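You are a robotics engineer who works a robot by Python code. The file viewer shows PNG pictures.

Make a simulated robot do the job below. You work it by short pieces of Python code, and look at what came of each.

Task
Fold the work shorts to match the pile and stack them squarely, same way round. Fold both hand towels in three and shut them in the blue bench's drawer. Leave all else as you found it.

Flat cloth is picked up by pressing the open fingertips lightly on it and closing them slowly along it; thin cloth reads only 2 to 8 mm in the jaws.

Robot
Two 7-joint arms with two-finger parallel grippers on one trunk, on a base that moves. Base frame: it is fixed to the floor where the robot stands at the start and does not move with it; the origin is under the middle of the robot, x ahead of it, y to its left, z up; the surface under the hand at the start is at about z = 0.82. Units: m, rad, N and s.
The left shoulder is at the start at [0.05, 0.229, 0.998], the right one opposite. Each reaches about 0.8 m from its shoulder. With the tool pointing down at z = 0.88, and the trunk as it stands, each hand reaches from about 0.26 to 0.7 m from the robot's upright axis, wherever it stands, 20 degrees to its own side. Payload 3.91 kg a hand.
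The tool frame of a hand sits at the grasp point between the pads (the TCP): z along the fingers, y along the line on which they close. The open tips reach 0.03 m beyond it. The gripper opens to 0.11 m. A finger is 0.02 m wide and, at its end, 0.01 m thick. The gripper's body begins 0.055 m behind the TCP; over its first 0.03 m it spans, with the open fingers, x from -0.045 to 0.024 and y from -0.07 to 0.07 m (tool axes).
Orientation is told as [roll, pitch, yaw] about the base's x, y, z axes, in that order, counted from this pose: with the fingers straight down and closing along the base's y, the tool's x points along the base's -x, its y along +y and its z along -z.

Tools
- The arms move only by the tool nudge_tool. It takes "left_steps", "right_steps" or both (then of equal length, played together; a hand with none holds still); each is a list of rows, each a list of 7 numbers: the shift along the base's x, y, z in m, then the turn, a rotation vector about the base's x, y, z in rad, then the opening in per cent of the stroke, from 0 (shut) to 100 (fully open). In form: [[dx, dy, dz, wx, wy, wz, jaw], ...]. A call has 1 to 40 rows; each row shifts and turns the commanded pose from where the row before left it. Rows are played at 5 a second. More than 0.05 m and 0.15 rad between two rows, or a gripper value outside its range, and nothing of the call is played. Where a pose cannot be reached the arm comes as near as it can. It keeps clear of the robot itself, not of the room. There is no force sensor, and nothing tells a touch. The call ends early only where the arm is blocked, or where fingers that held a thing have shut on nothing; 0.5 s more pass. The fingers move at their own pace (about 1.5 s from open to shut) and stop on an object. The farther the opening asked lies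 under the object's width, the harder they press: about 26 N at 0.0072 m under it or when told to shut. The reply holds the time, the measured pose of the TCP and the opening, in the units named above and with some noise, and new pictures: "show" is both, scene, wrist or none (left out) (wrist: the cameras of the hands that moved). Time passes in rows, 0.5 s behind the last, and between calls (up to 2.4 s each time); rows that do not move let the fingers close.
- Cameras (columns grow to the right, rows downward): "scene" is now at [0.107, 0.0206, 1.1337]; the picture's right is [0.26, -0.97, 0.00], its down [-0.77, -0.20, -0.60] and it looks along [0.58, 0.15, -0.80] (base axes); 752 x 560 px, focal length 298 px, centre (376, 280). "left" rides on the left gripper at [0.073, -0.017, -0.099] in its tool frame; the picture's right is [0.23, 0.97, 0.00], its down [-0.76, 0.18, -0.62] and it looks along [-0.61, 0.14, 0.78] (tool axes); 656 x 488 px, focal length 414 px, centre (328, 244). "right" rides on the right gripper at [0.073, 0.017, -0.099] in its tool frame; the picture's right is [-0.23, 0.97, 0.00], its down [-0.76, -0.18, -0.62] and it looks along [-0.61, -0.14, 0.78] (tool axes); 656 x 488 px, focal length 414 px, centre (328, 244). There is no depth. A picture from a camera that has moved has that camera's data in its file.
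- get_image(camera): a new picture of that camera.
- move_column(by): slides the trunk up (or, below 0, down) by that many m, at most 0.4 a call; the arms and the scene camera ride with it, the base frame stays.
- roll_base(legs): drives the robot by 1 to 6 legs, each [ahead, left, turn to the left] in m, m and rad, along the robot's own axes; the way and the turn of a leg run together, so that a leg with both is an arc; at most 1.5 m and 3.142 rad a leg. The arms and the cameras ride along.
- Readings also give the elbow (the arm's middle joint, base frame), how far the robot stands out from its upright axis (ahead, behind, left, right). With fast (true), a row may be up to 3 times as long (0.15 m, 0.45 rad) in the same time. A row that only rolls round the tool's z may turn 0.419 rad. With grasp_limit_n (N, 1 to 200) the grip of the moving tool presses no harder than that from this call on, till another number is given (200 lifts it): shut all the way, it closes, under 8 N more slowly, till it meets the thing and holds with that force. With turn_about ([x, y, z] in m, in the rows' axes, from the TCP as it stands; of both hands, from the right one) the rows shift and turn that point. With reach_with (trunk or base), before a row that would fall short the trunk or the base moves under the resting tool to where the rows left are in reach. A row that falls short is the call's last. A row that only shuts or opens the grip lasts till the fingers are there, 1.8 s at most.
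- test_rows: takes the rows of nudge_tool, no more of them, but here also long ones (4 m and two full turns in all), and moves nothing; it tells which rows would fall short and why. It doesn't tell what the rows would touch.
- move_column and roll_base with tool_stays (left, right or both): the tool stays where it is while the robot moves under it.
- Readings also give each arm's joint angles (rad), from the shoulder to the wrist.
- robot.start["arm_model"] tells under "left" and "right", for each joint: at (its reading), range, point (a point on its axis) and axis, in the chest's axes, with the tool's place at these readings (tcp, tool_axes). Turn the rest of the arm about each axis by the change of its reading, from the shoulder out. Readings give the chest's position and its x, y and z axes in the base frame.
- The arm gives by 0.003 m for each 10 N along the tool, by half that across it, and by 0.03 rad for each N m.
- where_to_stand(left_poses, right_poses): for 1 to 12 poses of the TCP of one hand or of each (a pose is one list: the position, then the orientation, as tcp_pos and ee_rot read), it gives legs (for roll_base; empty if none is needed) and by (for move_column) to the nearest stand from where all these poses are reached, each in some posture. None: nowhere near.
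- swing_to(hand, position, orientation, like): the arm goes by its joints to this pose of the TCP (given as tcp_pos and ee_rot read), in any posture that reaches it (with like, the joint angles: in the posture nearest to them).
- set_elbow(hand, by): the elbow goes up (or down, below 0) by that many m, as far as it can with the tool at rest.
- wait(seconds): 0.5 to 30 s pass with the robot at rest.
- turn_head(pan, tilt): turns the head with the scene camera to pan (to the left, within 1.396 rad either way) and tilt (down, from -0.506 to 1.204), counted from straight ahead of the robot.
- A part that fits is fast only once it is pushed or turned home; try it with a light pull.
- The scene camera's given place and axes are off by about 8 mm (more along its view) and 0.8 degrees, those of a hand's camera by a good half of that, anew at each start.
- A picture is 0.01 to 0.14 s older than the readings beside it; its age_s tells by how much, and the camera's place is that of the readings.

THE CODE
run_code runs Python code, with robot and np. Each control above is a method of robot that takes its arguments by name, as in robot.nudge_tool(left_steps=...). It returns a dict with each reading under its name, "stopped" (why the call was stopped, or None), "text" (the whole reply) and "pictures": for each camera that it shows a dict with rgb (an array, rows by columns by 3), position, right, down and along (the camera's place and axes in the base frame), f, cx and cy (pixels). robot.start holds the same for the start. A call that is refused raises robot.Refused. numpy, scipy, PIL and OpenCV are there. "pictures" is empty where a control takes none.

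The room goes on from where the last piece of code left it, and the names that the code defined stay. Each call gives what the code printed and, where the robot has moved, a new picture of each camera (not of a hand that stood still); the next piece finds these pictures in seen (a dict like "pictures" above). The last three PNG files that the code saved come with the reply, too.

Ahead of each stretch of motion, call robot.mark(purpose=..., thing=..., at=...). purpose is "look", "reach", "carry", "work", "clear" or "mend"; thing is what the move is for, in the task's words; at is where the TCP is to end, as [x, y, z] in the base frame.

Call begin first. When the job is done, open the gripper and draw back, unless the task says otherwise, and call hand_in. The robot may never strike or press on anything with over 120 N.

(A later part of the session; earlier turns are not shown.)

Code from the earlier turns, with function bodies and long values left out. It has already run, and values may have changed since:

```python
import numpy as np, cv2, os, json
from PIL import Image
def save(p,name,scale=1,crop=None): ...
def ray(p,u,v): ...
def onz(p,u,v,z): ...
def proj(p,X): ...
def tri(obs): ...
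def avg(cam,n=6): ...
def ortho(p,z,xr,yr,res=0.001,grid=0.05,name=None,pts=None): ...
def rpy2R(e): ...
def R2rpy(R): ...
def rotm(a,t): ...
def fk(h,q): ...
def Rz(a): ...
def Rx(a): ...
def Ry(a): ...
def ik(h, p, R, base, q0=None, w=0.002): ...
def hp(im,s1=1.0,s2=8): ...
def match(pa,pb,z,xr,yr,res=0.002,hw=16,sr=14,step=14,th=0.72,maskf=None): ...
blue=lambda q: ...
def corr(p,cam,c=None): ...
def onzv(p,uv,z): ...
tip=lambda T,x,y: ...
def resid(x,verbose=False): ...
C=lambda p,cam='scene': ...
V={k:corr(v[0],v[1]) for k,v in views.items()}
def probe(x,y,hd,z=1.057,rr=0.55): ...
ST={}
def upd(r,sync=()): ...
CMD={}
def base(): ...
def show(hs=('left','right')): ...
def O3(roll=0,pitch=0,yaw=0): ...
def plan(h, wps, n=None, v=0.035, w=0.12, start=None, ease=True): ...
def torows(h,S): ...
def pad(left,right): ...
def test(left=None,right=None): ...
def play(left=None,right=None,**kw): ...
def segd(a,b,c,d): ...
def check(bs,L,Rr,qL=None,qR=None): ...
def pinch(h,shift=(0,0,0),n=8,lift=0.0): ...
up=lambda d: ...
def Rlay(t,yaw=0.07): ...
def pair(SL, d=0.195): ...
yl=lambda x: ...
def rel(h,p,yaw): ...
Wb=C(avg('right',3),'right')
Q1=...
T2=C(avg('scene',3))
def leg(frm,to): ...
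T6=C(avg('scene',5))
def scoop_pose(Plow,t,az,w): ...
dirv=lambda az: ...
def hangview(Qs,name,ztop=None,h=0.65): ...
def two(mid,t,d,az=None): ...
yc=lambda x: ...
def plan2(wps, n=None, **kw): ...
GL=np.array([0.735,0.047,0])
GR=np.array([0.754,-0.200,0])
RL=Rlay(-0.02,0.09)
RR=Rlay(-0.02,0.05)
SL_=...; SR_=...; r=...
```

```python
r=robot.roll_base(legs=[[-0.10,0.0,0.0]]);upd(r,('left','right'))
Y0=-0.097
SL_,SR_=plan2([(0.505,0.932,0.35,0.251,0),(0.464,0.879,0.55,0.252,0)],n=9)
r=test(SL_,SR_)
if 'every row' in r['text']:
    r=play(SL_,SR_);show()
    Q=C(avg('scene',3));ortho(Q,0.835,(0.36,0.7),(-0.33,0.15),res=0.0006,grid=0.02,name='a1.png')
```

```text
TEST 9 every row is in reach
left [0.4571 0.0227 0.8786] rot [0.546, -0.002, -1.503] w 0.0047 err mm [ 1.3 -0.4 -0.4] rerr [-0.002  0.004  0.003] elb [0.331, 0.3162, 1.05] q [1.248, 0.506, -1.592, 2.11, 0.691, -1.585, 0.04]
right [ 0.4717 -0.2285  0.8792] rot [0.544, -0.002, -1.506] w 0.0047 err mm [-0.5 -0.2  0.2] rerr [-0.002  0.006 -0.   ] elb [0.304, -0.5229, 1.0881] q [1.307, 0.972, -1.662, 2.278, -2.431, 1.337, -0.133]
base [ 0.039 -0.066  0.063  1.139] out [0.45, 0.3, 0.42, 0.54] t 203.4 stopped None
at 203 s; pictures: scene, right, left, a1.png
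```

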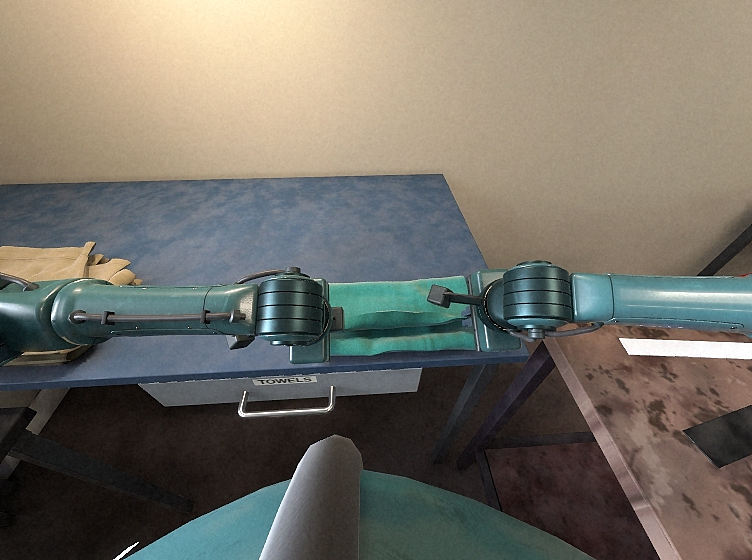

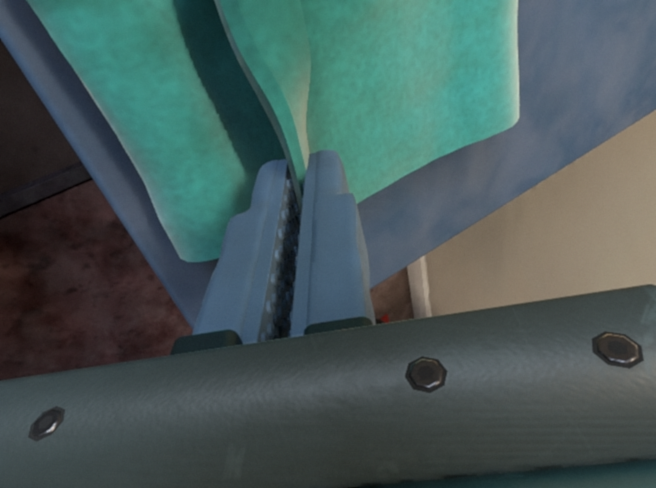

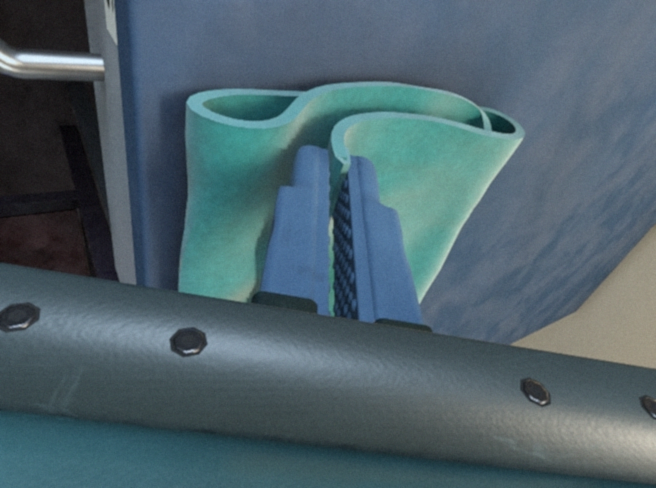

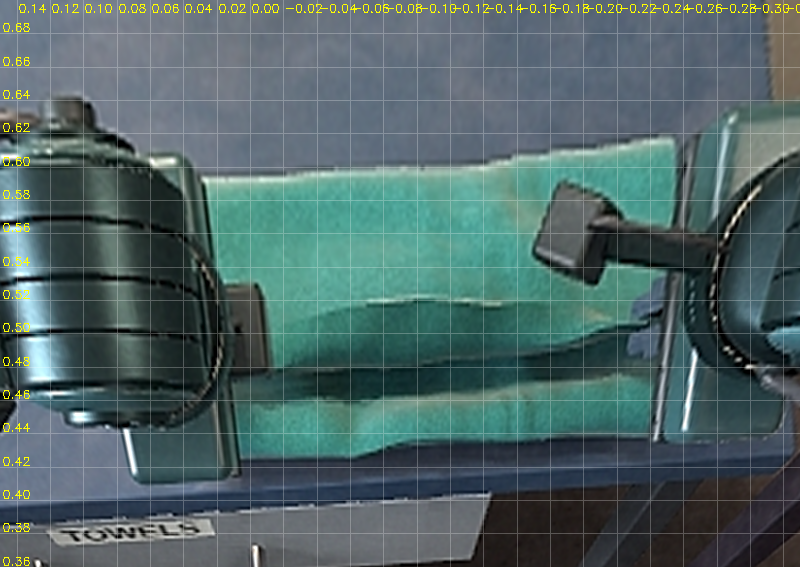

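```python
robot.mark(purpose="clear",thing="teal hand towel",at=[0.40,0.03,0.98])
SL_,SR_=plan2([(0.458,0.879,0.47,0.252,18),(0.448,0.877,0.18,0.252,30),(0.403,0.876,0.0,0.252,35),(0.39,0.91,0,0.26,37),(0.41,0.99,0.0,0.33,37)],n=17,ease=False)
r=test(SL_,SR_)
if 'every row' in r['text']:
    r=play(SL_,SR_);show()
    Q=C(avg('scene',3));ortho(Q,0.835,(0.36,0.7),(-0.33,0.15),res=0.0006,grid=0.02,name='a1.png')
```

```text
TEST 17 every row is in reach
left [0.3998 0.058  0.9902] rot [0.002, 0.0, -1.506] w 0.039 err mm [ 0.5 -0.6  0.2] rerr [ 0.    -0.002 -0.   ] elb [0.3281, 0.3441, 1.1202] q [1.487, 0.607, -1.332, 2.073, 1.6, -1.772, -0.113]
right [ 0.42   -0.2708  0.99  ] rot [0.0, -0.004, -1.504] w 0.039 err mm [-0.7 -0.   0. ] rerr [-0.004 -0.     0.002] elb [0.2911, -0.5399, 1.146] q [1.613, 1.056, -1.464, 2.175, -1.473, 1.679, -0.449]
base [ 0.039 -0.066  0.063  1.137] out [0.42, 0.3, 0.46, 0.55] t 207.4 stopped None
at 207 s; pictures: scene, right, left, a1.png
```

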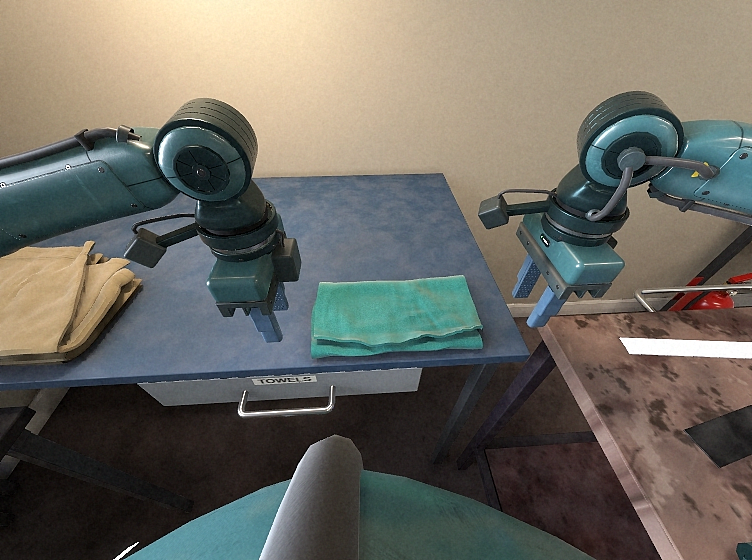

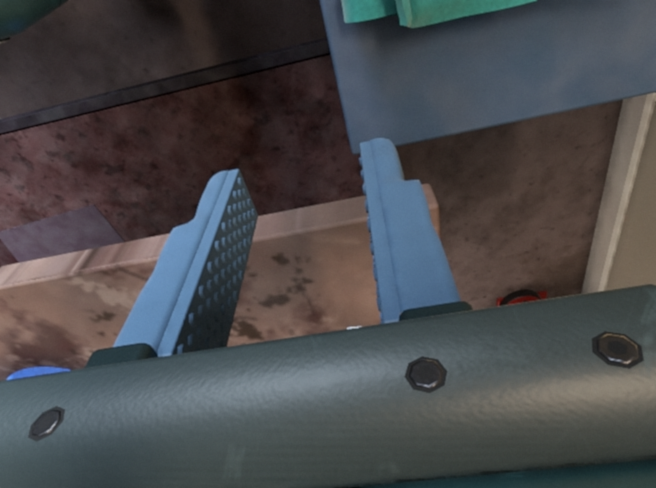

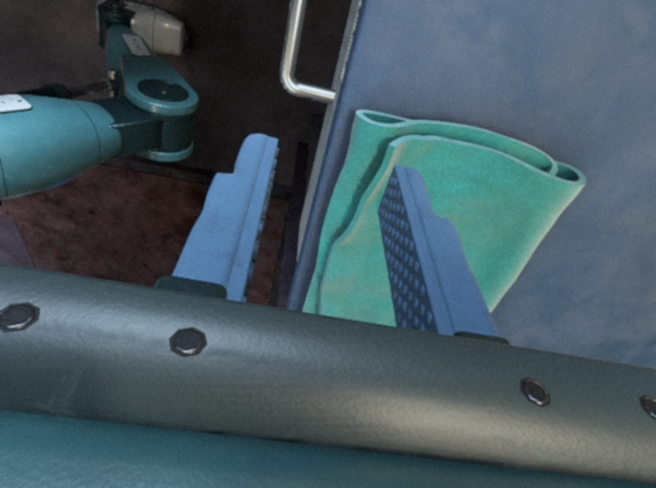

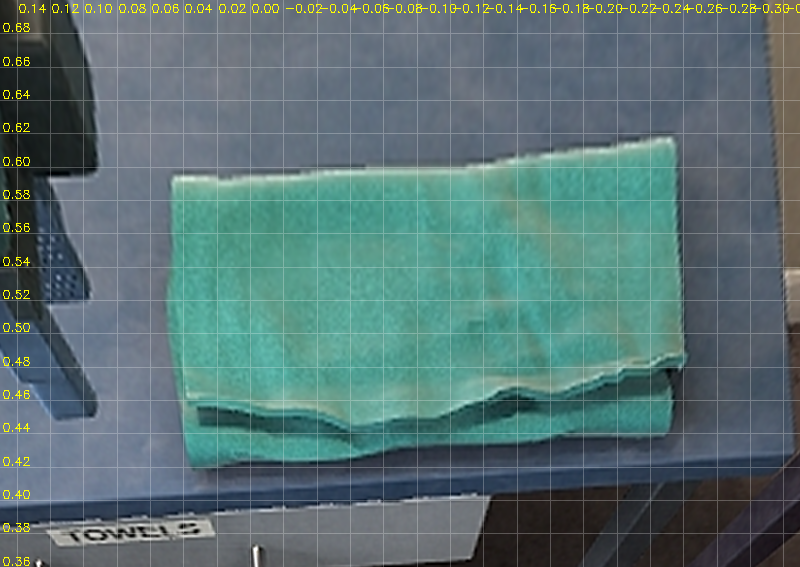

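```python
WLg=C(avg('left',3),'left');bs=base()
def rel_(X,bs): return Rz(-bs[2])@(np.array(X)-[bs[0],bs[1],0])
toe=rel_(onz(WLg,184,35,0.03),bs);ank=rel_(onz(WLg,118,25,0.08),bs);print('toe',np.round(toe,3),'ankle',np.round(ank,3))
def onlat(p,u,v,bs,lat):
    o,d=ray(p,u,v);o=rel_(o,bs);d=Rz(-bs[2])@d;return o+d*(lat-o[1])/d[1]
for lat in (toe[1],):
    for nm,uv in (('knee front',(193,125)),('thigh low',(110,135)),('thigh mid',(50,145)),('thigh up',(0,150))):
        print(nm,np.round(onlat(WLg,*uv,bs,lat),3))
    print('knee discs',np.round(onlat(WLg,160,92,bs,lat+0.05),3),np.round(onlat(WLg,165,155,bs,lat-0.05),3))
b2=(0.133,0.175,0.484,1.191)
print('Wb toes',np.round(rel_(onz(Wb,60,98,0.03),b2),3),np.round(rel_(onz(Wb,168,175,0.03),b2),3))
tl=rel_(onz(Wb,60,98,0.03),b2)[1]
for nm,uv in (('knee',(66,132)),('thigh',(15,205)),('thigh up',(0,280))): print(nm,np.round(onlat(Wb,*uv,b2,tl),3))
save(WLg,'a1.png',3,(0,0,360,260))
save(T2,'a2.png',6,(300,0,480,130))
```

```text
toe [ 0.085 -0.125  0.03 ] ankle [-0.043 -0.124  0.08 ]
knee front [ 0.214 -0.125  0.478]
thigh low [ 0.125 -0.125  0.561]
thigh mid [ 0.077 -0.125  0.615]
thigh up [ 0.039 -0.125  0.647]
knee discs [ 0.173 -0.075  0.503] [ 0.178 -0.175  0.498]
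Wb toes [0.08  0.144 0.03 ] [ 0.086 -0.125  0.03 ]
knee [0.174 0.144 0.48 ]
thigh [0.106 0.144 0.577]
thigh up [0.15  0.144 0.765]
at 207 s; pictures: a1.png, a2.png
```

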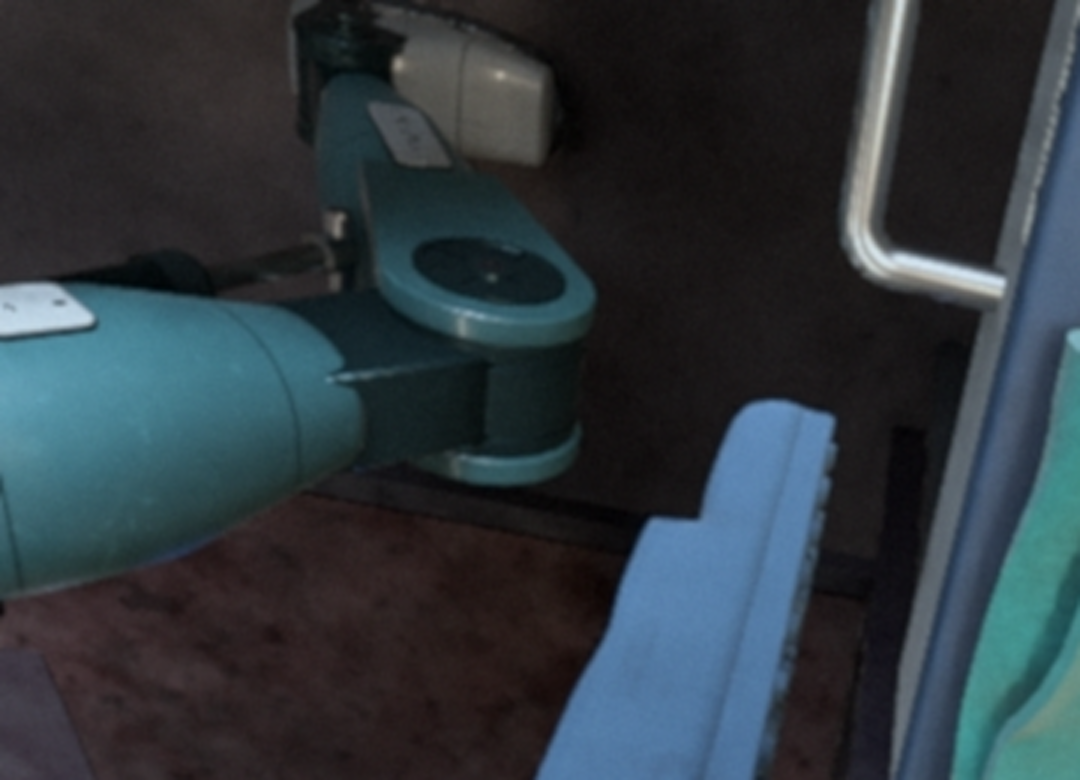

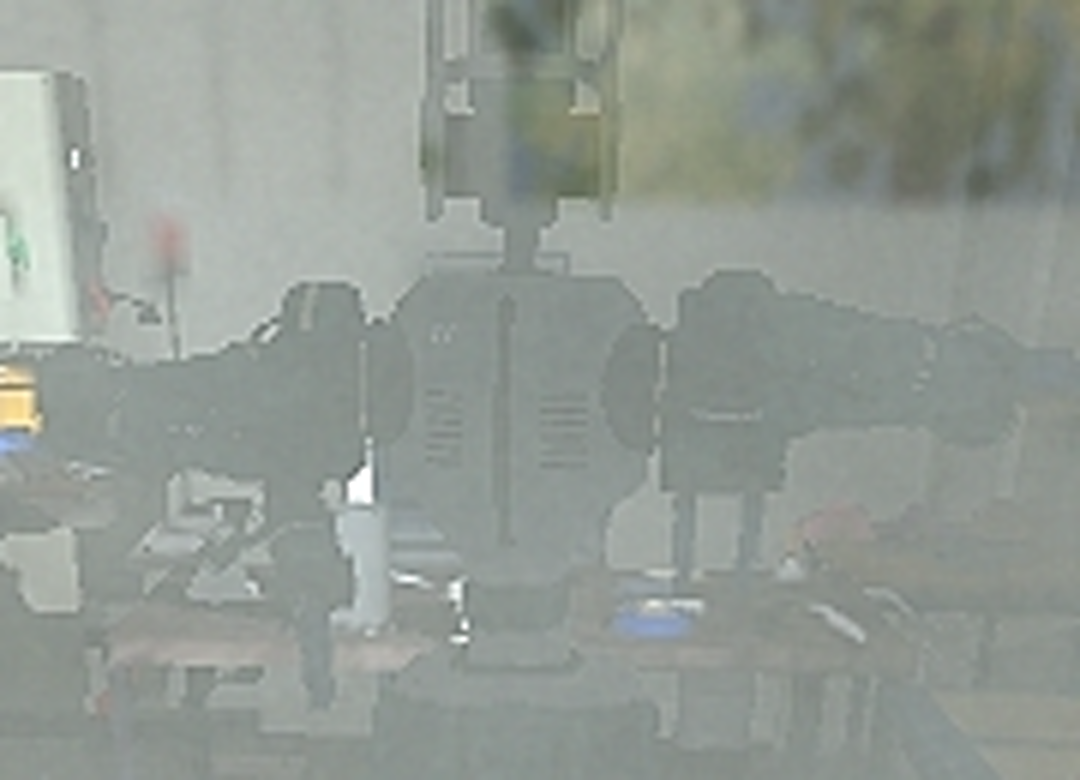

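```python
robot.mark(purpose="reach",thing="white hand towel",at=[0.39,0.9,0.86])
r=robot.roll_base(legs=[leg(ST['robot x, y, heading'],(0.10,0.20,0.33))]);upd(r,('left','right'));show()
r=robot.turn_head(pan=0.8,tilt=0.65);upd(r)
U1=C(avg('scene',5));save(U1,'a1.png',2)
```

```text
left [0.4189 0.4109 0.9901] rot [0.002, 0.0, -1.241] w 0.039 err mm [0. 0. 0.] rerr [0. 0. 0.] elb [0.2751, 0.6679, 1.1201] q [1.485, 0.609, -1.332, 2.073, 1.6, -1.77, -0.113]
right [0.5249 0.0986 0.9901] rot [0.0, -0.003, -1.239] w 0.039 err mm [0. 0. 0.] rerr [0. 0. 0.] elb [0.471, -0.195, 1.1471] q [1.613, 1.056, -1.464, 2.175, -1.473, 1.679, -0.449]
base [0.104 0.196 0.329 1.137] out [0.42, 0.3, 0.46, 0.55] t 210.3 stopped None
at 212 s; pictures: scene, right, left, a1.png
```

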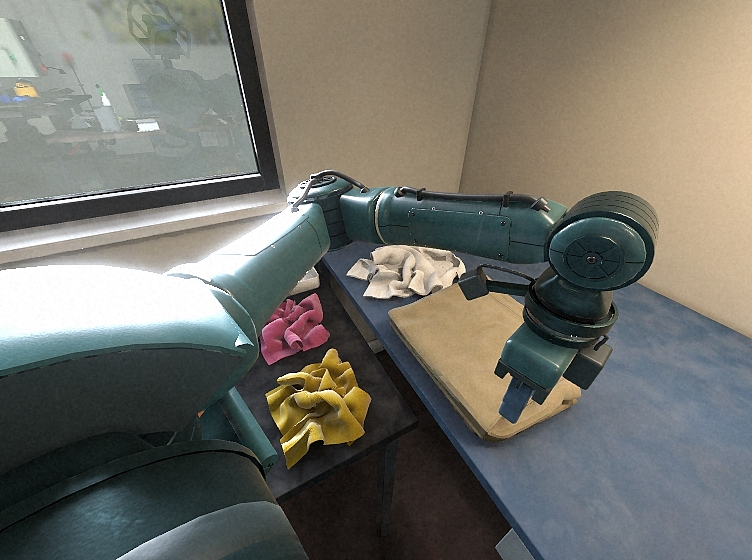

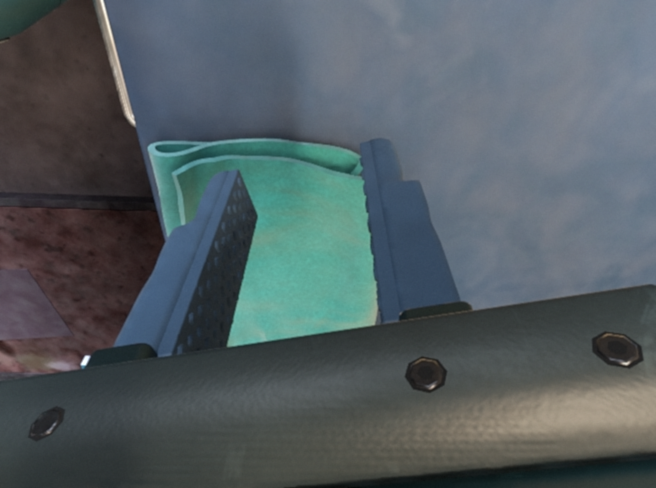

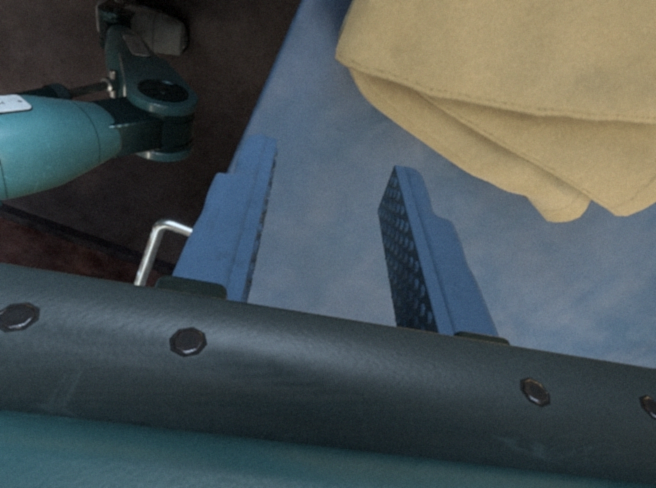

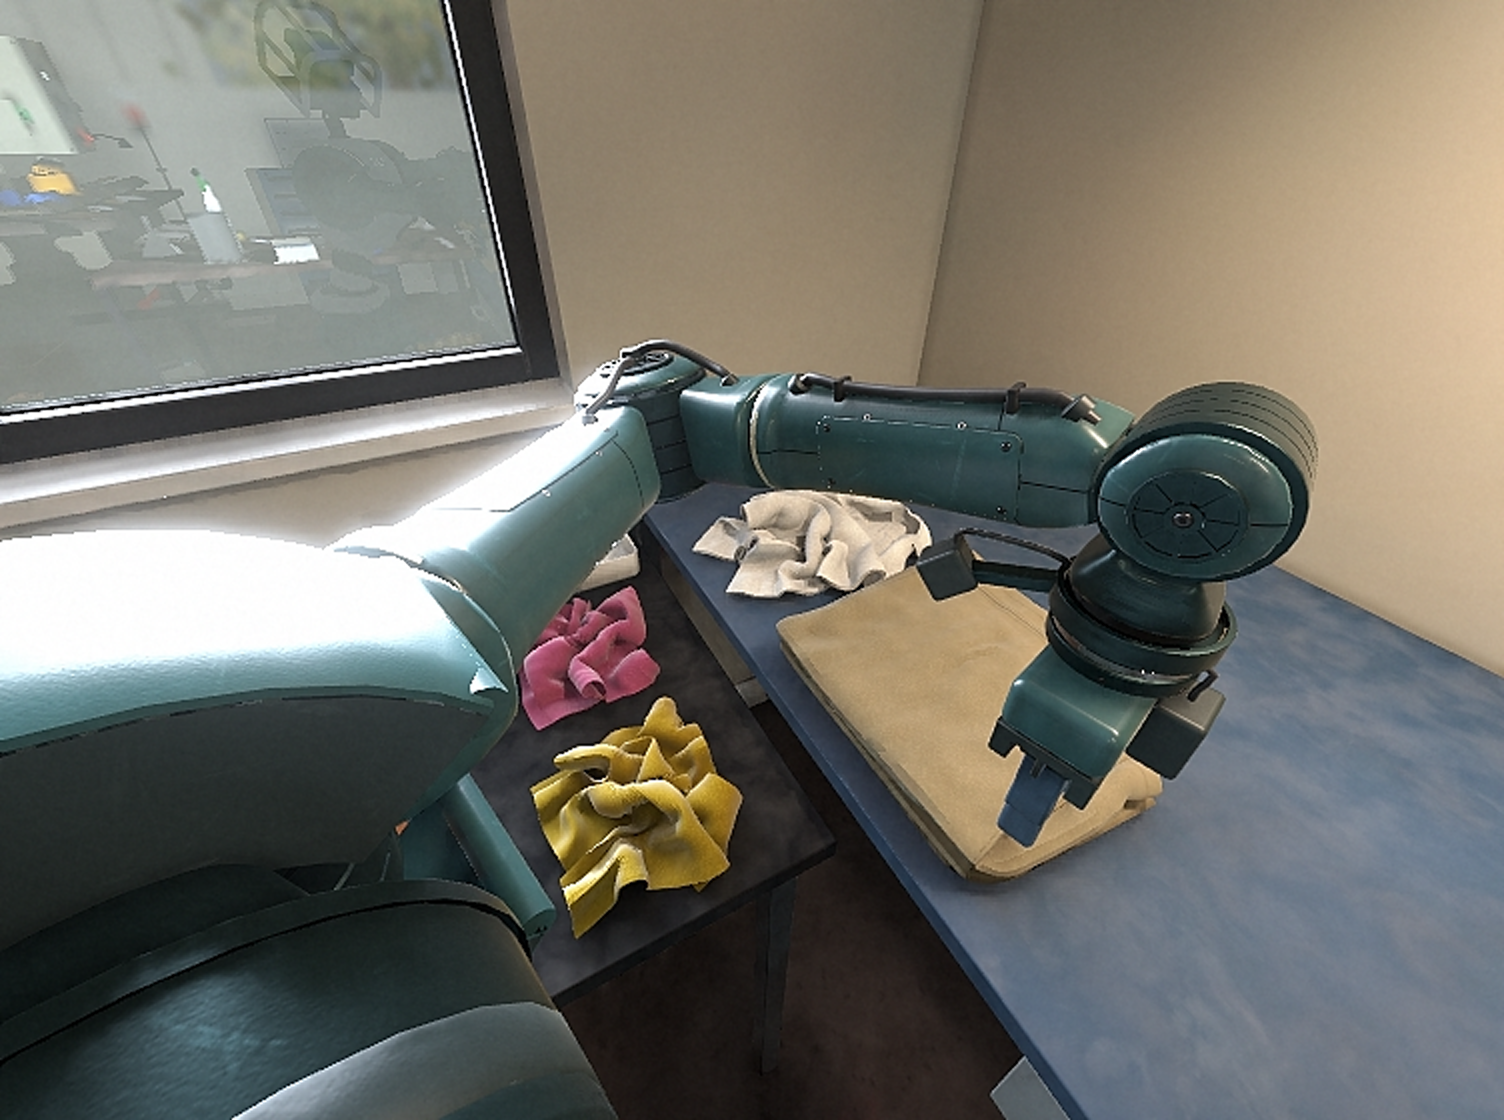

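```python
print(tri([(U1,346.5,274),(Q1,186.3,273.5),(V['P4'],74,273),(T6,631,243)]));print(tri([(U1,362.5,296),(Q1,212.3,290),(V['P4'],106.5,281)]))
SL_=plan('left',[([0.40,0.68,0.985],Rlay(0,0.55),37),([0.395,0.895,0.925],Rlay(0.03,0.75),37)],n=17)
r=test(SL_)
if 'every row' in r['text']:
    robot.mark(purpose="reach",thing="white hand towel (left corner)",at=[0.395,0.895,0.925])
    r=play(SL_);show(['left'])
    WL=C(avg('left',4),'left');U2=C(avg('scene',4))
    ortho(WL,0.826,(0.33,0.55),(0.76,1.0),res=0.0003,grid=0.01,name='a1.png')
    save(U2,'a2.png',8,(330,220,480,320))
```

```text
(array([0.34526587, 0.80048498, 0.89360689]), [array([3.2, 7.3]), array([1. , 8.4]), array([4.4, 1.1]), array([  5.4, -18.9])])
(array([0.38328427, 0.82312087, 0.82202387]), [array([ 0. , -0.1]), array([-0.4,  0.1]), array([ 0.5, -0. ])])
TEST 17 every row is in reach
left [0.3949 0.8955 0.9249] rot [0.031, 0.002, -0.819] w 0.039 err mm [-0.1  0.5 -0.1] rerr [0.002 0.001 0.002] elb [0.1349, 0.734, 1.1122] q [1.368, 1.108, -1.304, 0.967, 1.438, -1.559, -1.306]
base [0.104 0.197 0.329 1.138] out [0.56, 0.3, 0.65, 0.55] t 215.8 stopped None
at 216 s; pictures: scene, left, a1.png, a2.png
```

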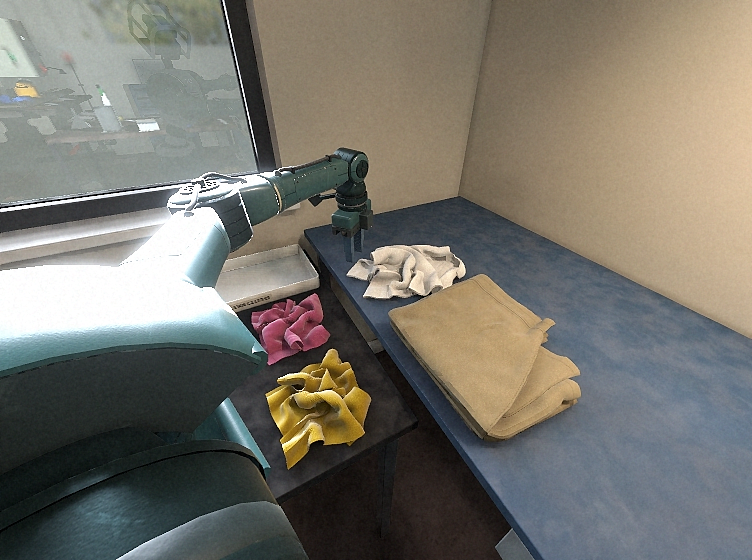

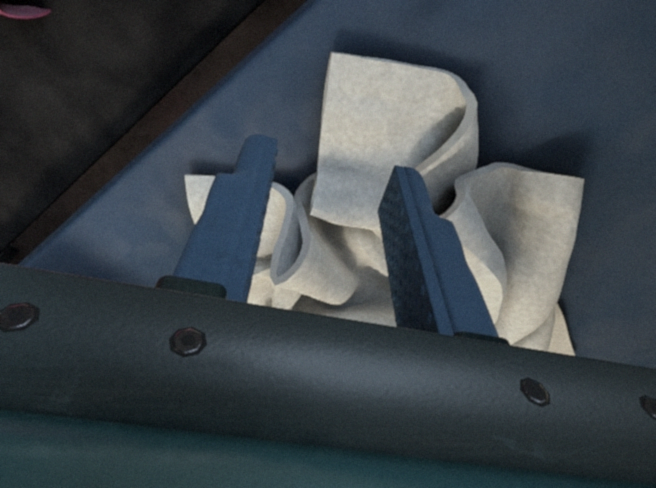

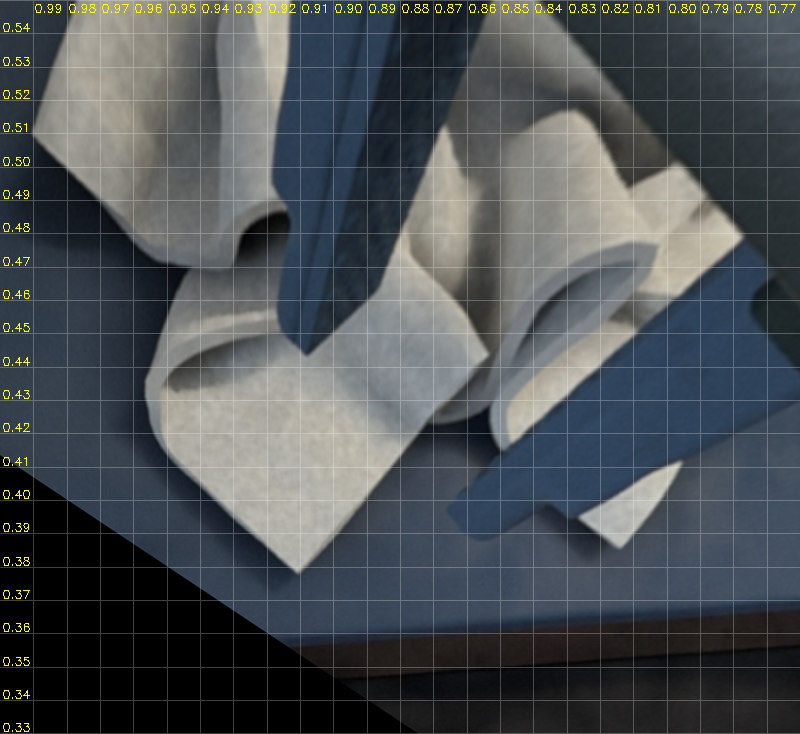

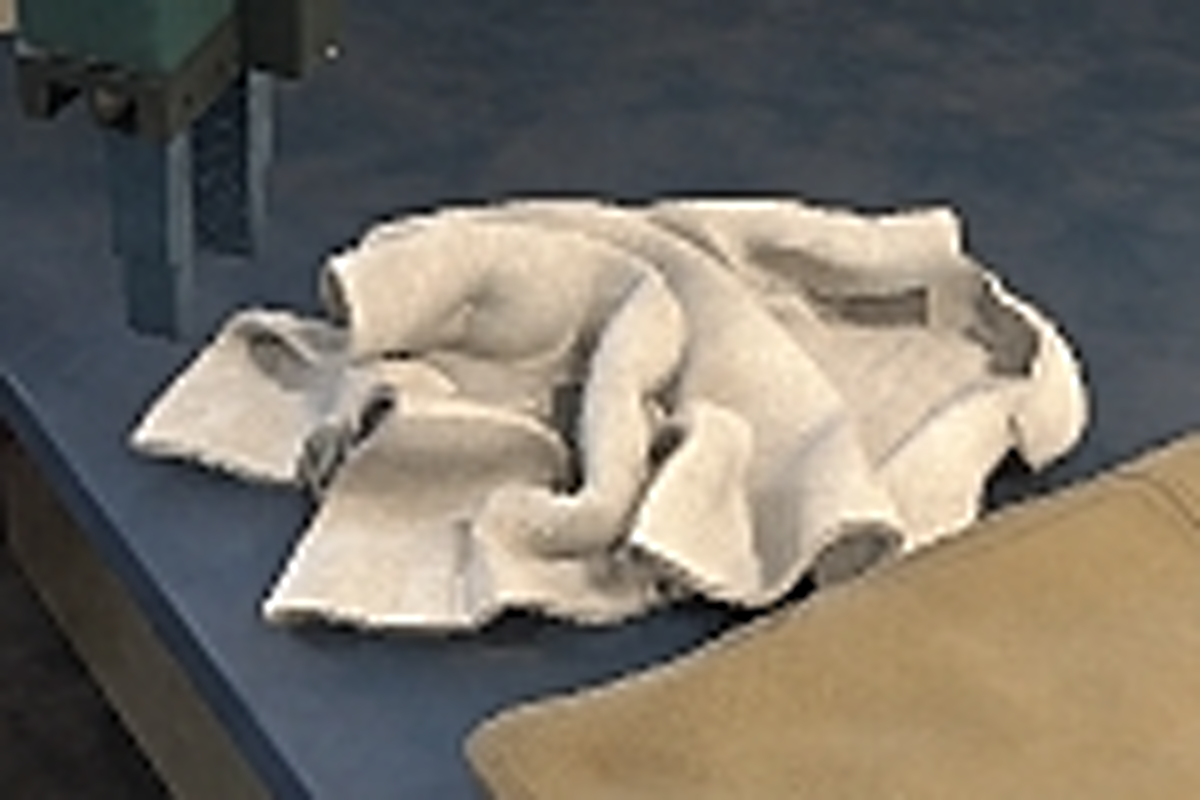

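```python
azL=0.84;GL=np.array([0.3927,0.9075,0])+0.017*dirv(azL);RL=Rlay(0.045,azL)
robot.mark(purpose="reach",thing="white hand towel (left corner)",at=list(GL+up(0.853)))
r=play(plan('left',[(GL+up(0.925),RL,37)],n=3))
r=robot.move_column(by=-0.06);upd(r,('left','right'))
SL_=[[GL+up(z),RL,37] for z in (0.859,0.853,0.853)]
r=test(SL_+[[GL+0.015*dirv(azL)+up(0.853),RL,37]])
r=play(SL_);show(['left'])
```

```text
TEST 4 every row is in reach
left [0.4046 0.9196 0.8547] rot [0.044, 0.004, -0.733] w 0.0385 err mm [ 0.6 -0.6  1.7] rerr [ 0.002  0.004 -0.002] elb [0.164, 0.7259, 1.049] q [1.389, 1.009, -1.325, 0.745, 1.426, -1.52, -1.339]
base [0.104 0.196 0.329 1.077] out [0.58, 0.3, 0.66, 0.55] t 219.4 stopped None
at 219 s; pictures: scene, right, left
```

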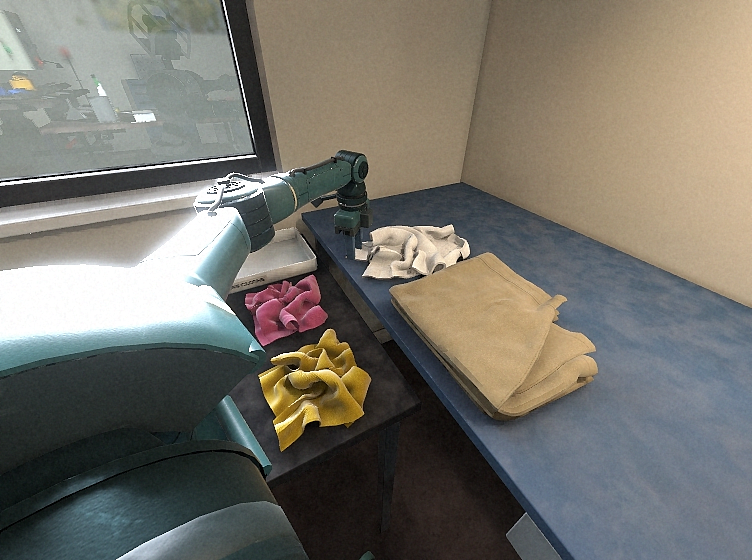

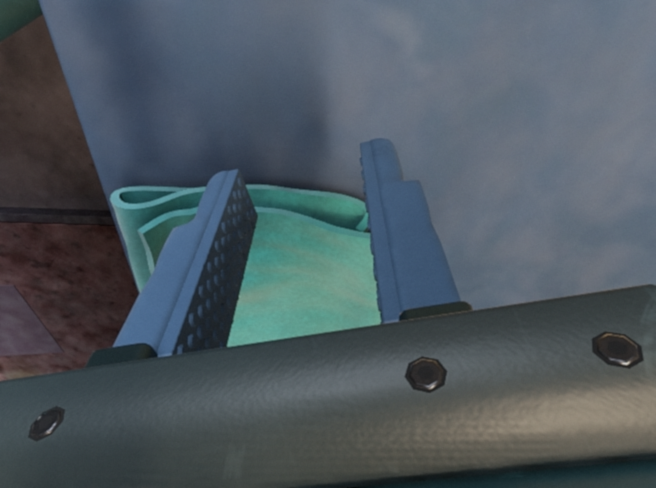

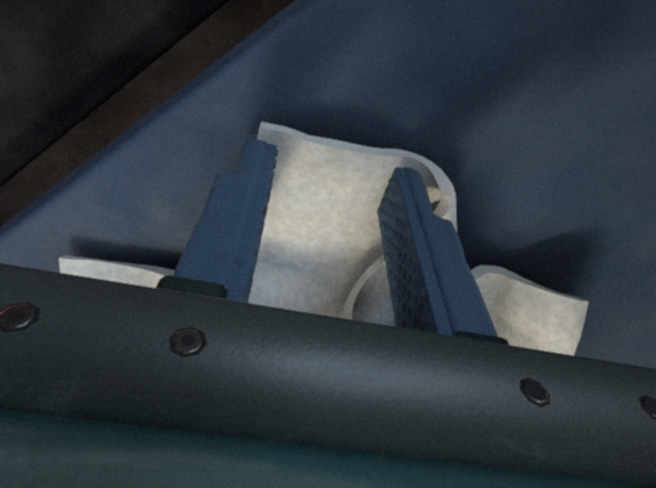

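```python
robot.mark(purpose="work",thing="white hand towel (pinch the left corner)",at=list(GL+0.014*dirv(azL)+up(0.853)))
r=play(pinch('left',0.014*dirv(azL),n=6));show(['left'])
for bs in ((0.06,0.22,1.1,1.077),(0.07,0.225,1.15,1.077)):
    q=(ST['left_joint angles'],ST['right_joint angles'])
    for t in (0.45,0.55):
        RB=Rz(-0.6)@Rx(t)@O3(0,0,-np.pi/2)
        q=check(bs,([0.27,0.90,0.90],Rlay(0.7,0.7)),([0.405,0.815,0.852],RB),*q);print(np.round(RB[:,2],2))
```

```text
left [0.4142 0.9299 0.8544] rot [0.042, -0.005, -0.728] w 0.0047 err mm [ 0.8 -0.7  1.4] rerr [-0.006 -0.002  0.003] elb [0.1911, 0.717, 1.0509] q [1.415, 0.92, -1.321, 0.567, 1.414, -1.517, -1.424]
base [0.104 0.196 0.329 1.077] out [0.59, 0.3, 0.67, 0.55] t 221.2 stopped None
  left err 0.0 q [ 1.38  0.41 -1.31  1.09  1.14 -0.97 -1.27] elb [-0.08  0.67  1.03] S-W 0.543
  right err 0.0001 q [ 1.49 -0.04 -1.61  0.62 -1.93  1.18  0.88] elb [0.4  0.45 1.05] S-W 0.593
  min dist 0.17
[ 0.25  0.36 -0.9 ]
  left err 0.0 q [ 1.38  0.41 -1.31  1.09  1.14 -0.97 -1.27] elb [-0.08  0.67  1.03] S-W 0.543
  right err 0.0 q [ 1.49  0.02 -1.65  0.78 -2.04  1.13  1.03] elb [0.42 0.44 1.05] S-W 0.579
  min dist 0.17
[ 0.3   0.43 -0.85]
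  left err 0.0 q [ 1.38  0.36 -1.31  1.07  1.14 -0.97 -1.29] elb [-0.08  0.67  1.03] S-W 0.545
  right err 0.0001 q [ 1.47  0.09 -1.56  0.82 -2.02  1.24  0.99] elb [0.43 0.46 1.05] S-W 0.575
  min dist 0.17
[ 0.25  0.36 -0.9 ]
  left err 0.0 q [ 1.38  0.36 -1.31  1.07  1.14 -0.97 -1.29] elb [-0.08  0.67  1.03] S-W 0.545
  right err 0.0 q [ 1.47  0.13 -1.6   0.94 -2.12  1.2   1.11] elb [0.44 0.45 1.04] S-W 0.562
  min dist 0.17
[ 0.3   0.43 -0.85]
at 221 s; pictures: scene, left
```

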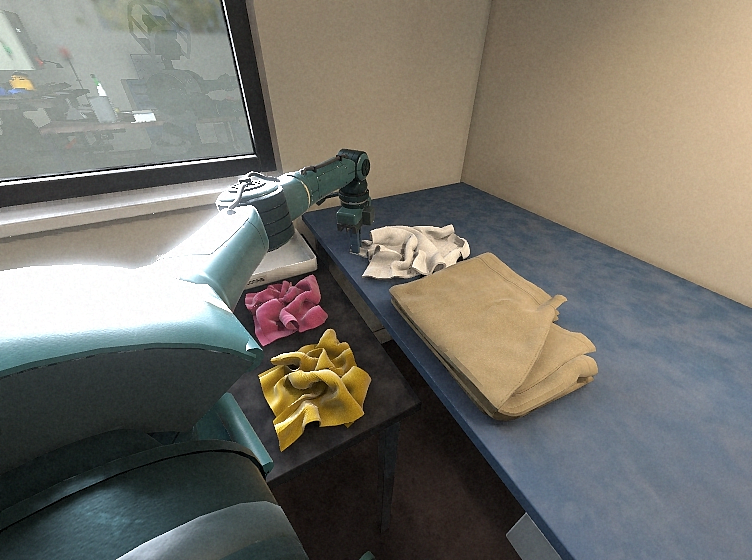

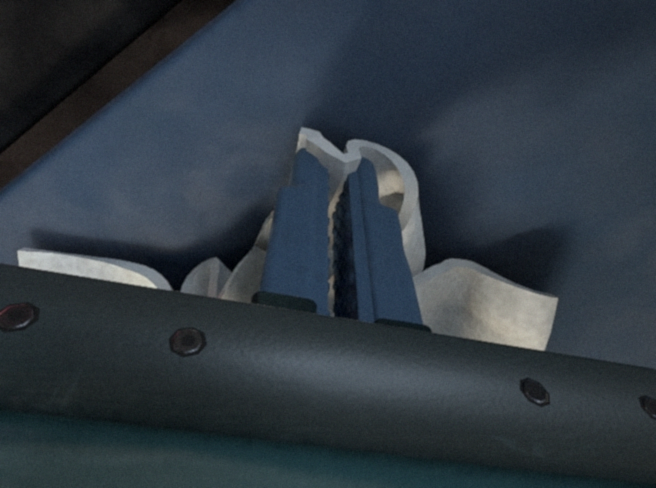

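```python
robot.mark(purpose="reach",thing="white hand towel (right corner)",at=[0.405,0.815,0.9])
bs=base();pr=Rz(bs[2])@np.array([0.46,-0.13,0])+[bs[0],bs[1],1.0]
SL_=plan('left',[([0.385,0.925,0.885],Rlay(0.25,0.8),0),([0.285,0.925,0.90],Rlay(0.75,0.62),0)],n=16)
SR_=plan('right',[(pr,Rz(bs[2]-1.72)@Rx(0.3)@O3(0,0,-np.pi/2),37)],n=16)
r=test(SL_,SR_)
if 'every row' in r['text']:
    r=play(SL_,SR_);show()
    q=check((0.065,0.22,1.14,1.077),CMD['left'],([0.405,0.815,0.852],Rz(-0.6)@Rx(0.5)@O3(0,0,-np.pi/2)),ST['left_joint angles'],ST['right_joint angles'])
```

```text
TEST 16 every row is in reach
left [0.2854 0.9245 0.8987] rot [0.747, -0.004, -0.949] w 0.0044 err mm [ 0.4 -0.5 -1.3] rerr [-0.005  0.     0.002] elb [-0.0731, 0.7009, 1.1019] q [1.183, 1.826, -1.405, 1.693, 1.463, -0.618, -1.306]
right [0.5814 0.2214 0.9995] rot [-0.002, 0.302, -2.965] w 0.039 err mm [ 0.2 -0.5 -0.5] rerr [ 0.002 -0.002 -0.003] elb [0.5211, -0.085, 1.1279] q [1.763, 0.656, -1.457, 1.918, -1.649, 1.686, 1.403]
base [0.104 0.197 0.329 1.077] out [0.52, 0.3, 0.7, 0.46] t 224.8 stopped None
  left err 0.0001 q [ 1.46  0.28 -1.47  0.82  1.43 -0.8  -1.55] elb [-0.06  0.66  1.05] S-W 0.575
  right err 0.0001 q [ 1.51  0.07 -1.68  0.81 -1.97  1.16  1.03] elb [0.43 0.45 1.06] S-W 0.576
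  min dist 0.178
at 225 s; pictures: scene, right, left
```

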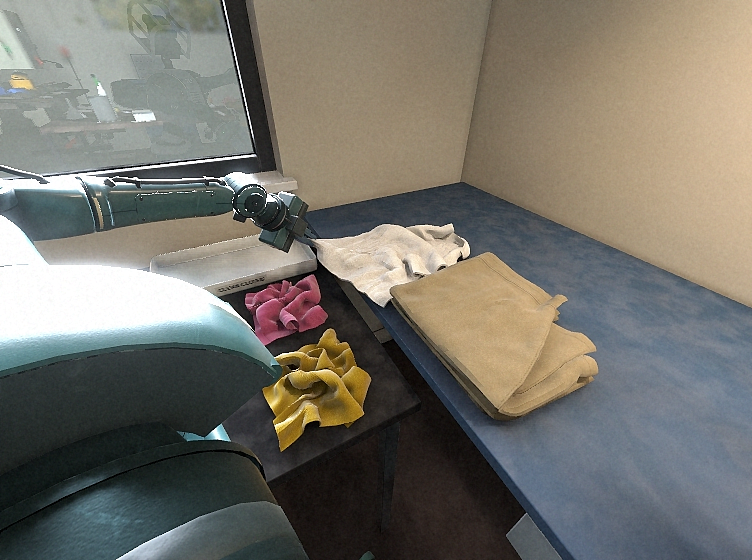

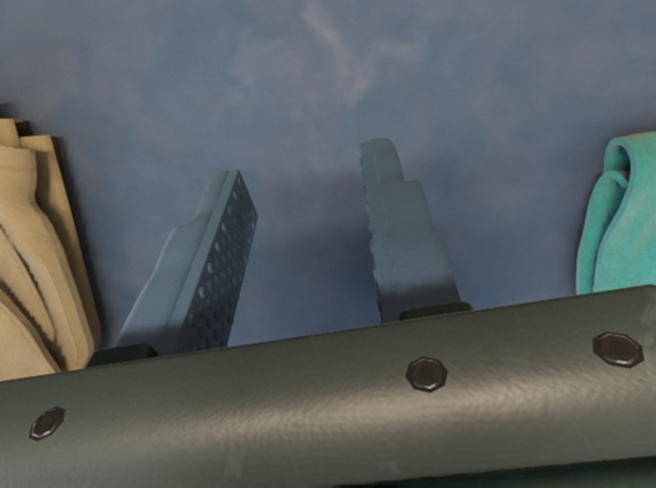

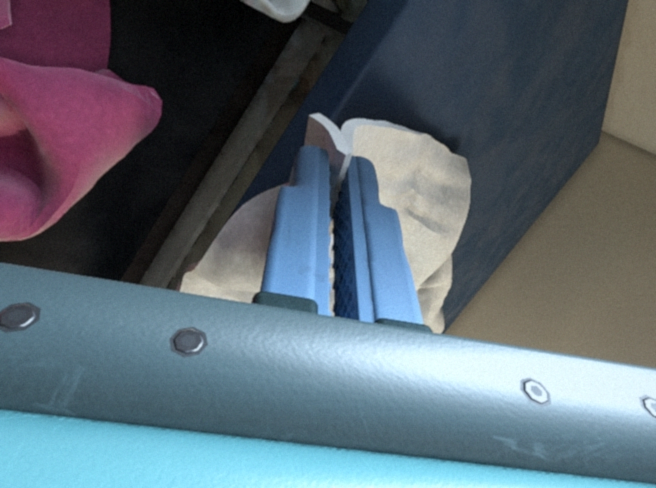

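```python
U3=C(avg('scene',5));save(U3,'a1.png',7,(290,200,490,340))
ortho(U3,0.826,(0.25,0.7),(0.62,1.05),res=0.0005,grid=0.02,name='a2.png')
```

```text
at 225 s; pictures: a1.png, a2.png
```

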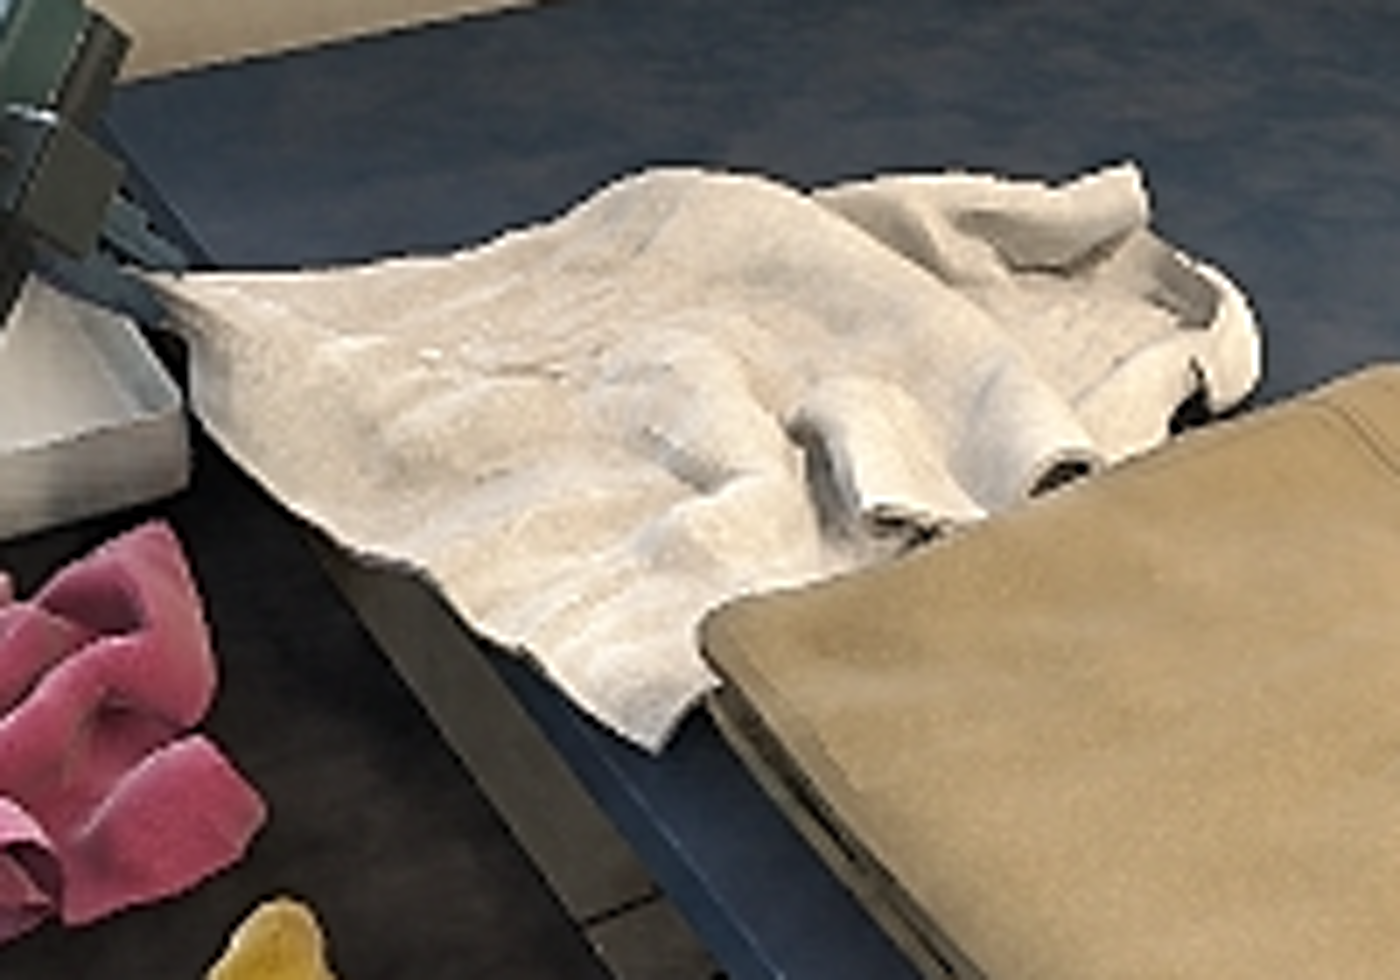

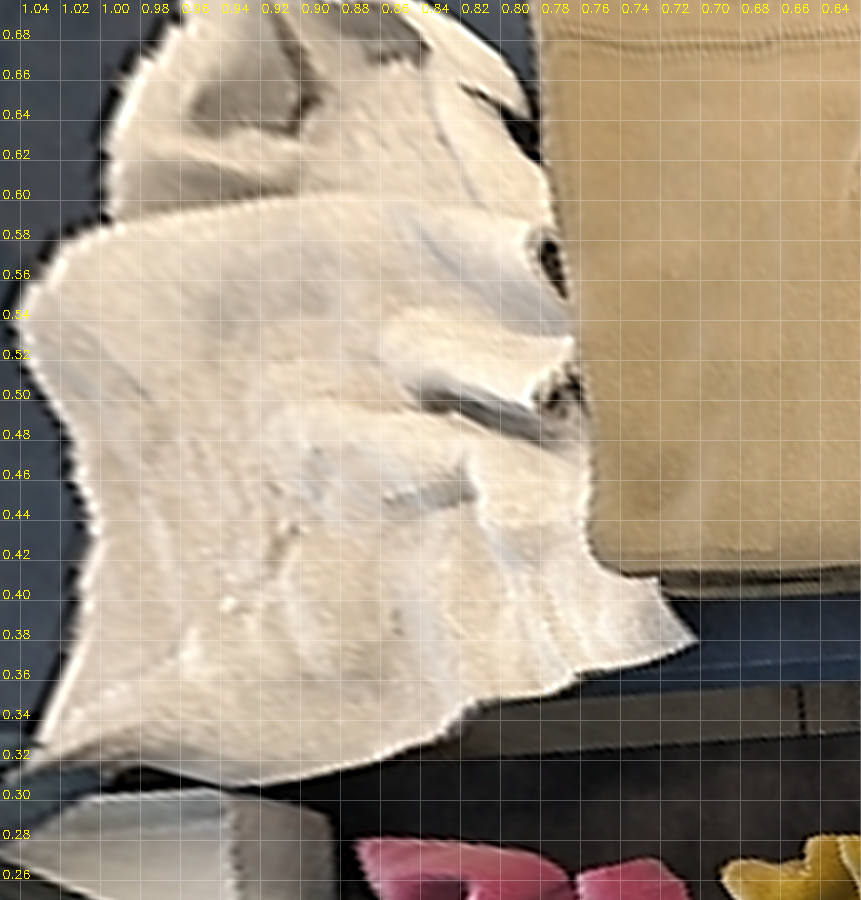

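```python
robot.mark(purpose="reach",thing="white hand towel (right corner)",at=[0.385,0.735,0.853])
w1=(0.075,0.205,0.55);w2=(0.065,0.22,1.14)
r=robot.roll_base(legs=[leg(ST['robot x, y, heading'],w1),leg(w1,w2)],tool_stays='left');upd(r,('left','right'));show()
if not r['stopped']:
    SR_=plan('right',[([0.378,0.70,0.97],Rlay(0,0.1),37),([0.38,0.73,0.915],Rlay(0.0,0.35),37)],n=11)
    r=test(None,SR_)
    if 'every row' in r['text']:
        r=play(None,SR_);show()
        r=robot.turn_head(pan=0.1,tilt=0.6);upd(r)
        W=C(avg('right',4),'right');U4=C(avg('scene',4))
        ortho(W,0.826,(0.32,0.46),(0.66,0.82),res=0.0002,grid=0.01,name='a1.png')
        save(U4,'a2.png',5,(260,200,500,380))
```

```text
left [0.287  0.9246 0.899 ] rot [0.749, -0.002, -0.951] w 0.0044 err mm [0. 0. 0.] rerr [0. 0. 0.] elb [-0.0459, 0.6529, 1.034] q [1.412, 0.237, -1.319, 0.754, 1.34, -0.855, -1.613]
right [0.376  0.578  0.9992] rot [-0.002, 0.302, -2.15] w 0.039 err mm [0. 0. 0.] rerr [0. 0. 0.] elb [0.5569, 0.324, 1.1279] q [1.761, 0.654, -1.459, 1.92, -1.649, 1.684, 1.401]
base [0.066 0.214 1.147 1.077] out [0.77, 0.3, 0.35, 0.46] t 232.2 stopped None
TEST 11 every row is in reach
left [0.2868 0.9244 0.8991] rot [0.749, -0.002, -0.951] w 0.0044 err mm [-0.2 -0.2  0.1] rerr [0. 0. 0.] elb [-0.0459, 0.6529, 1.034] q [1.412, 0.237, -1.321, 0.756, 1.339, -0.855, -1.609]
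right [0.3795 0.7296 0.9152] rot [0.002, -0.003, -1.224] w 0.039 err mm [-0.5 -0.4  0.2] rerr [-0.002 -0.003 -0.003] elb [0.445, 0.437, 1.088] q [1.602, 0.143, -1.525, 0.857, -1.581, 1.63, -0.058]
base [0.066 0.215 1.147 1.077] out [0.77, 0.3, 0.35, 0.32] t 234.8 stopped None
at 236 s; pictures: scene, right, a1.png, a2.png
```

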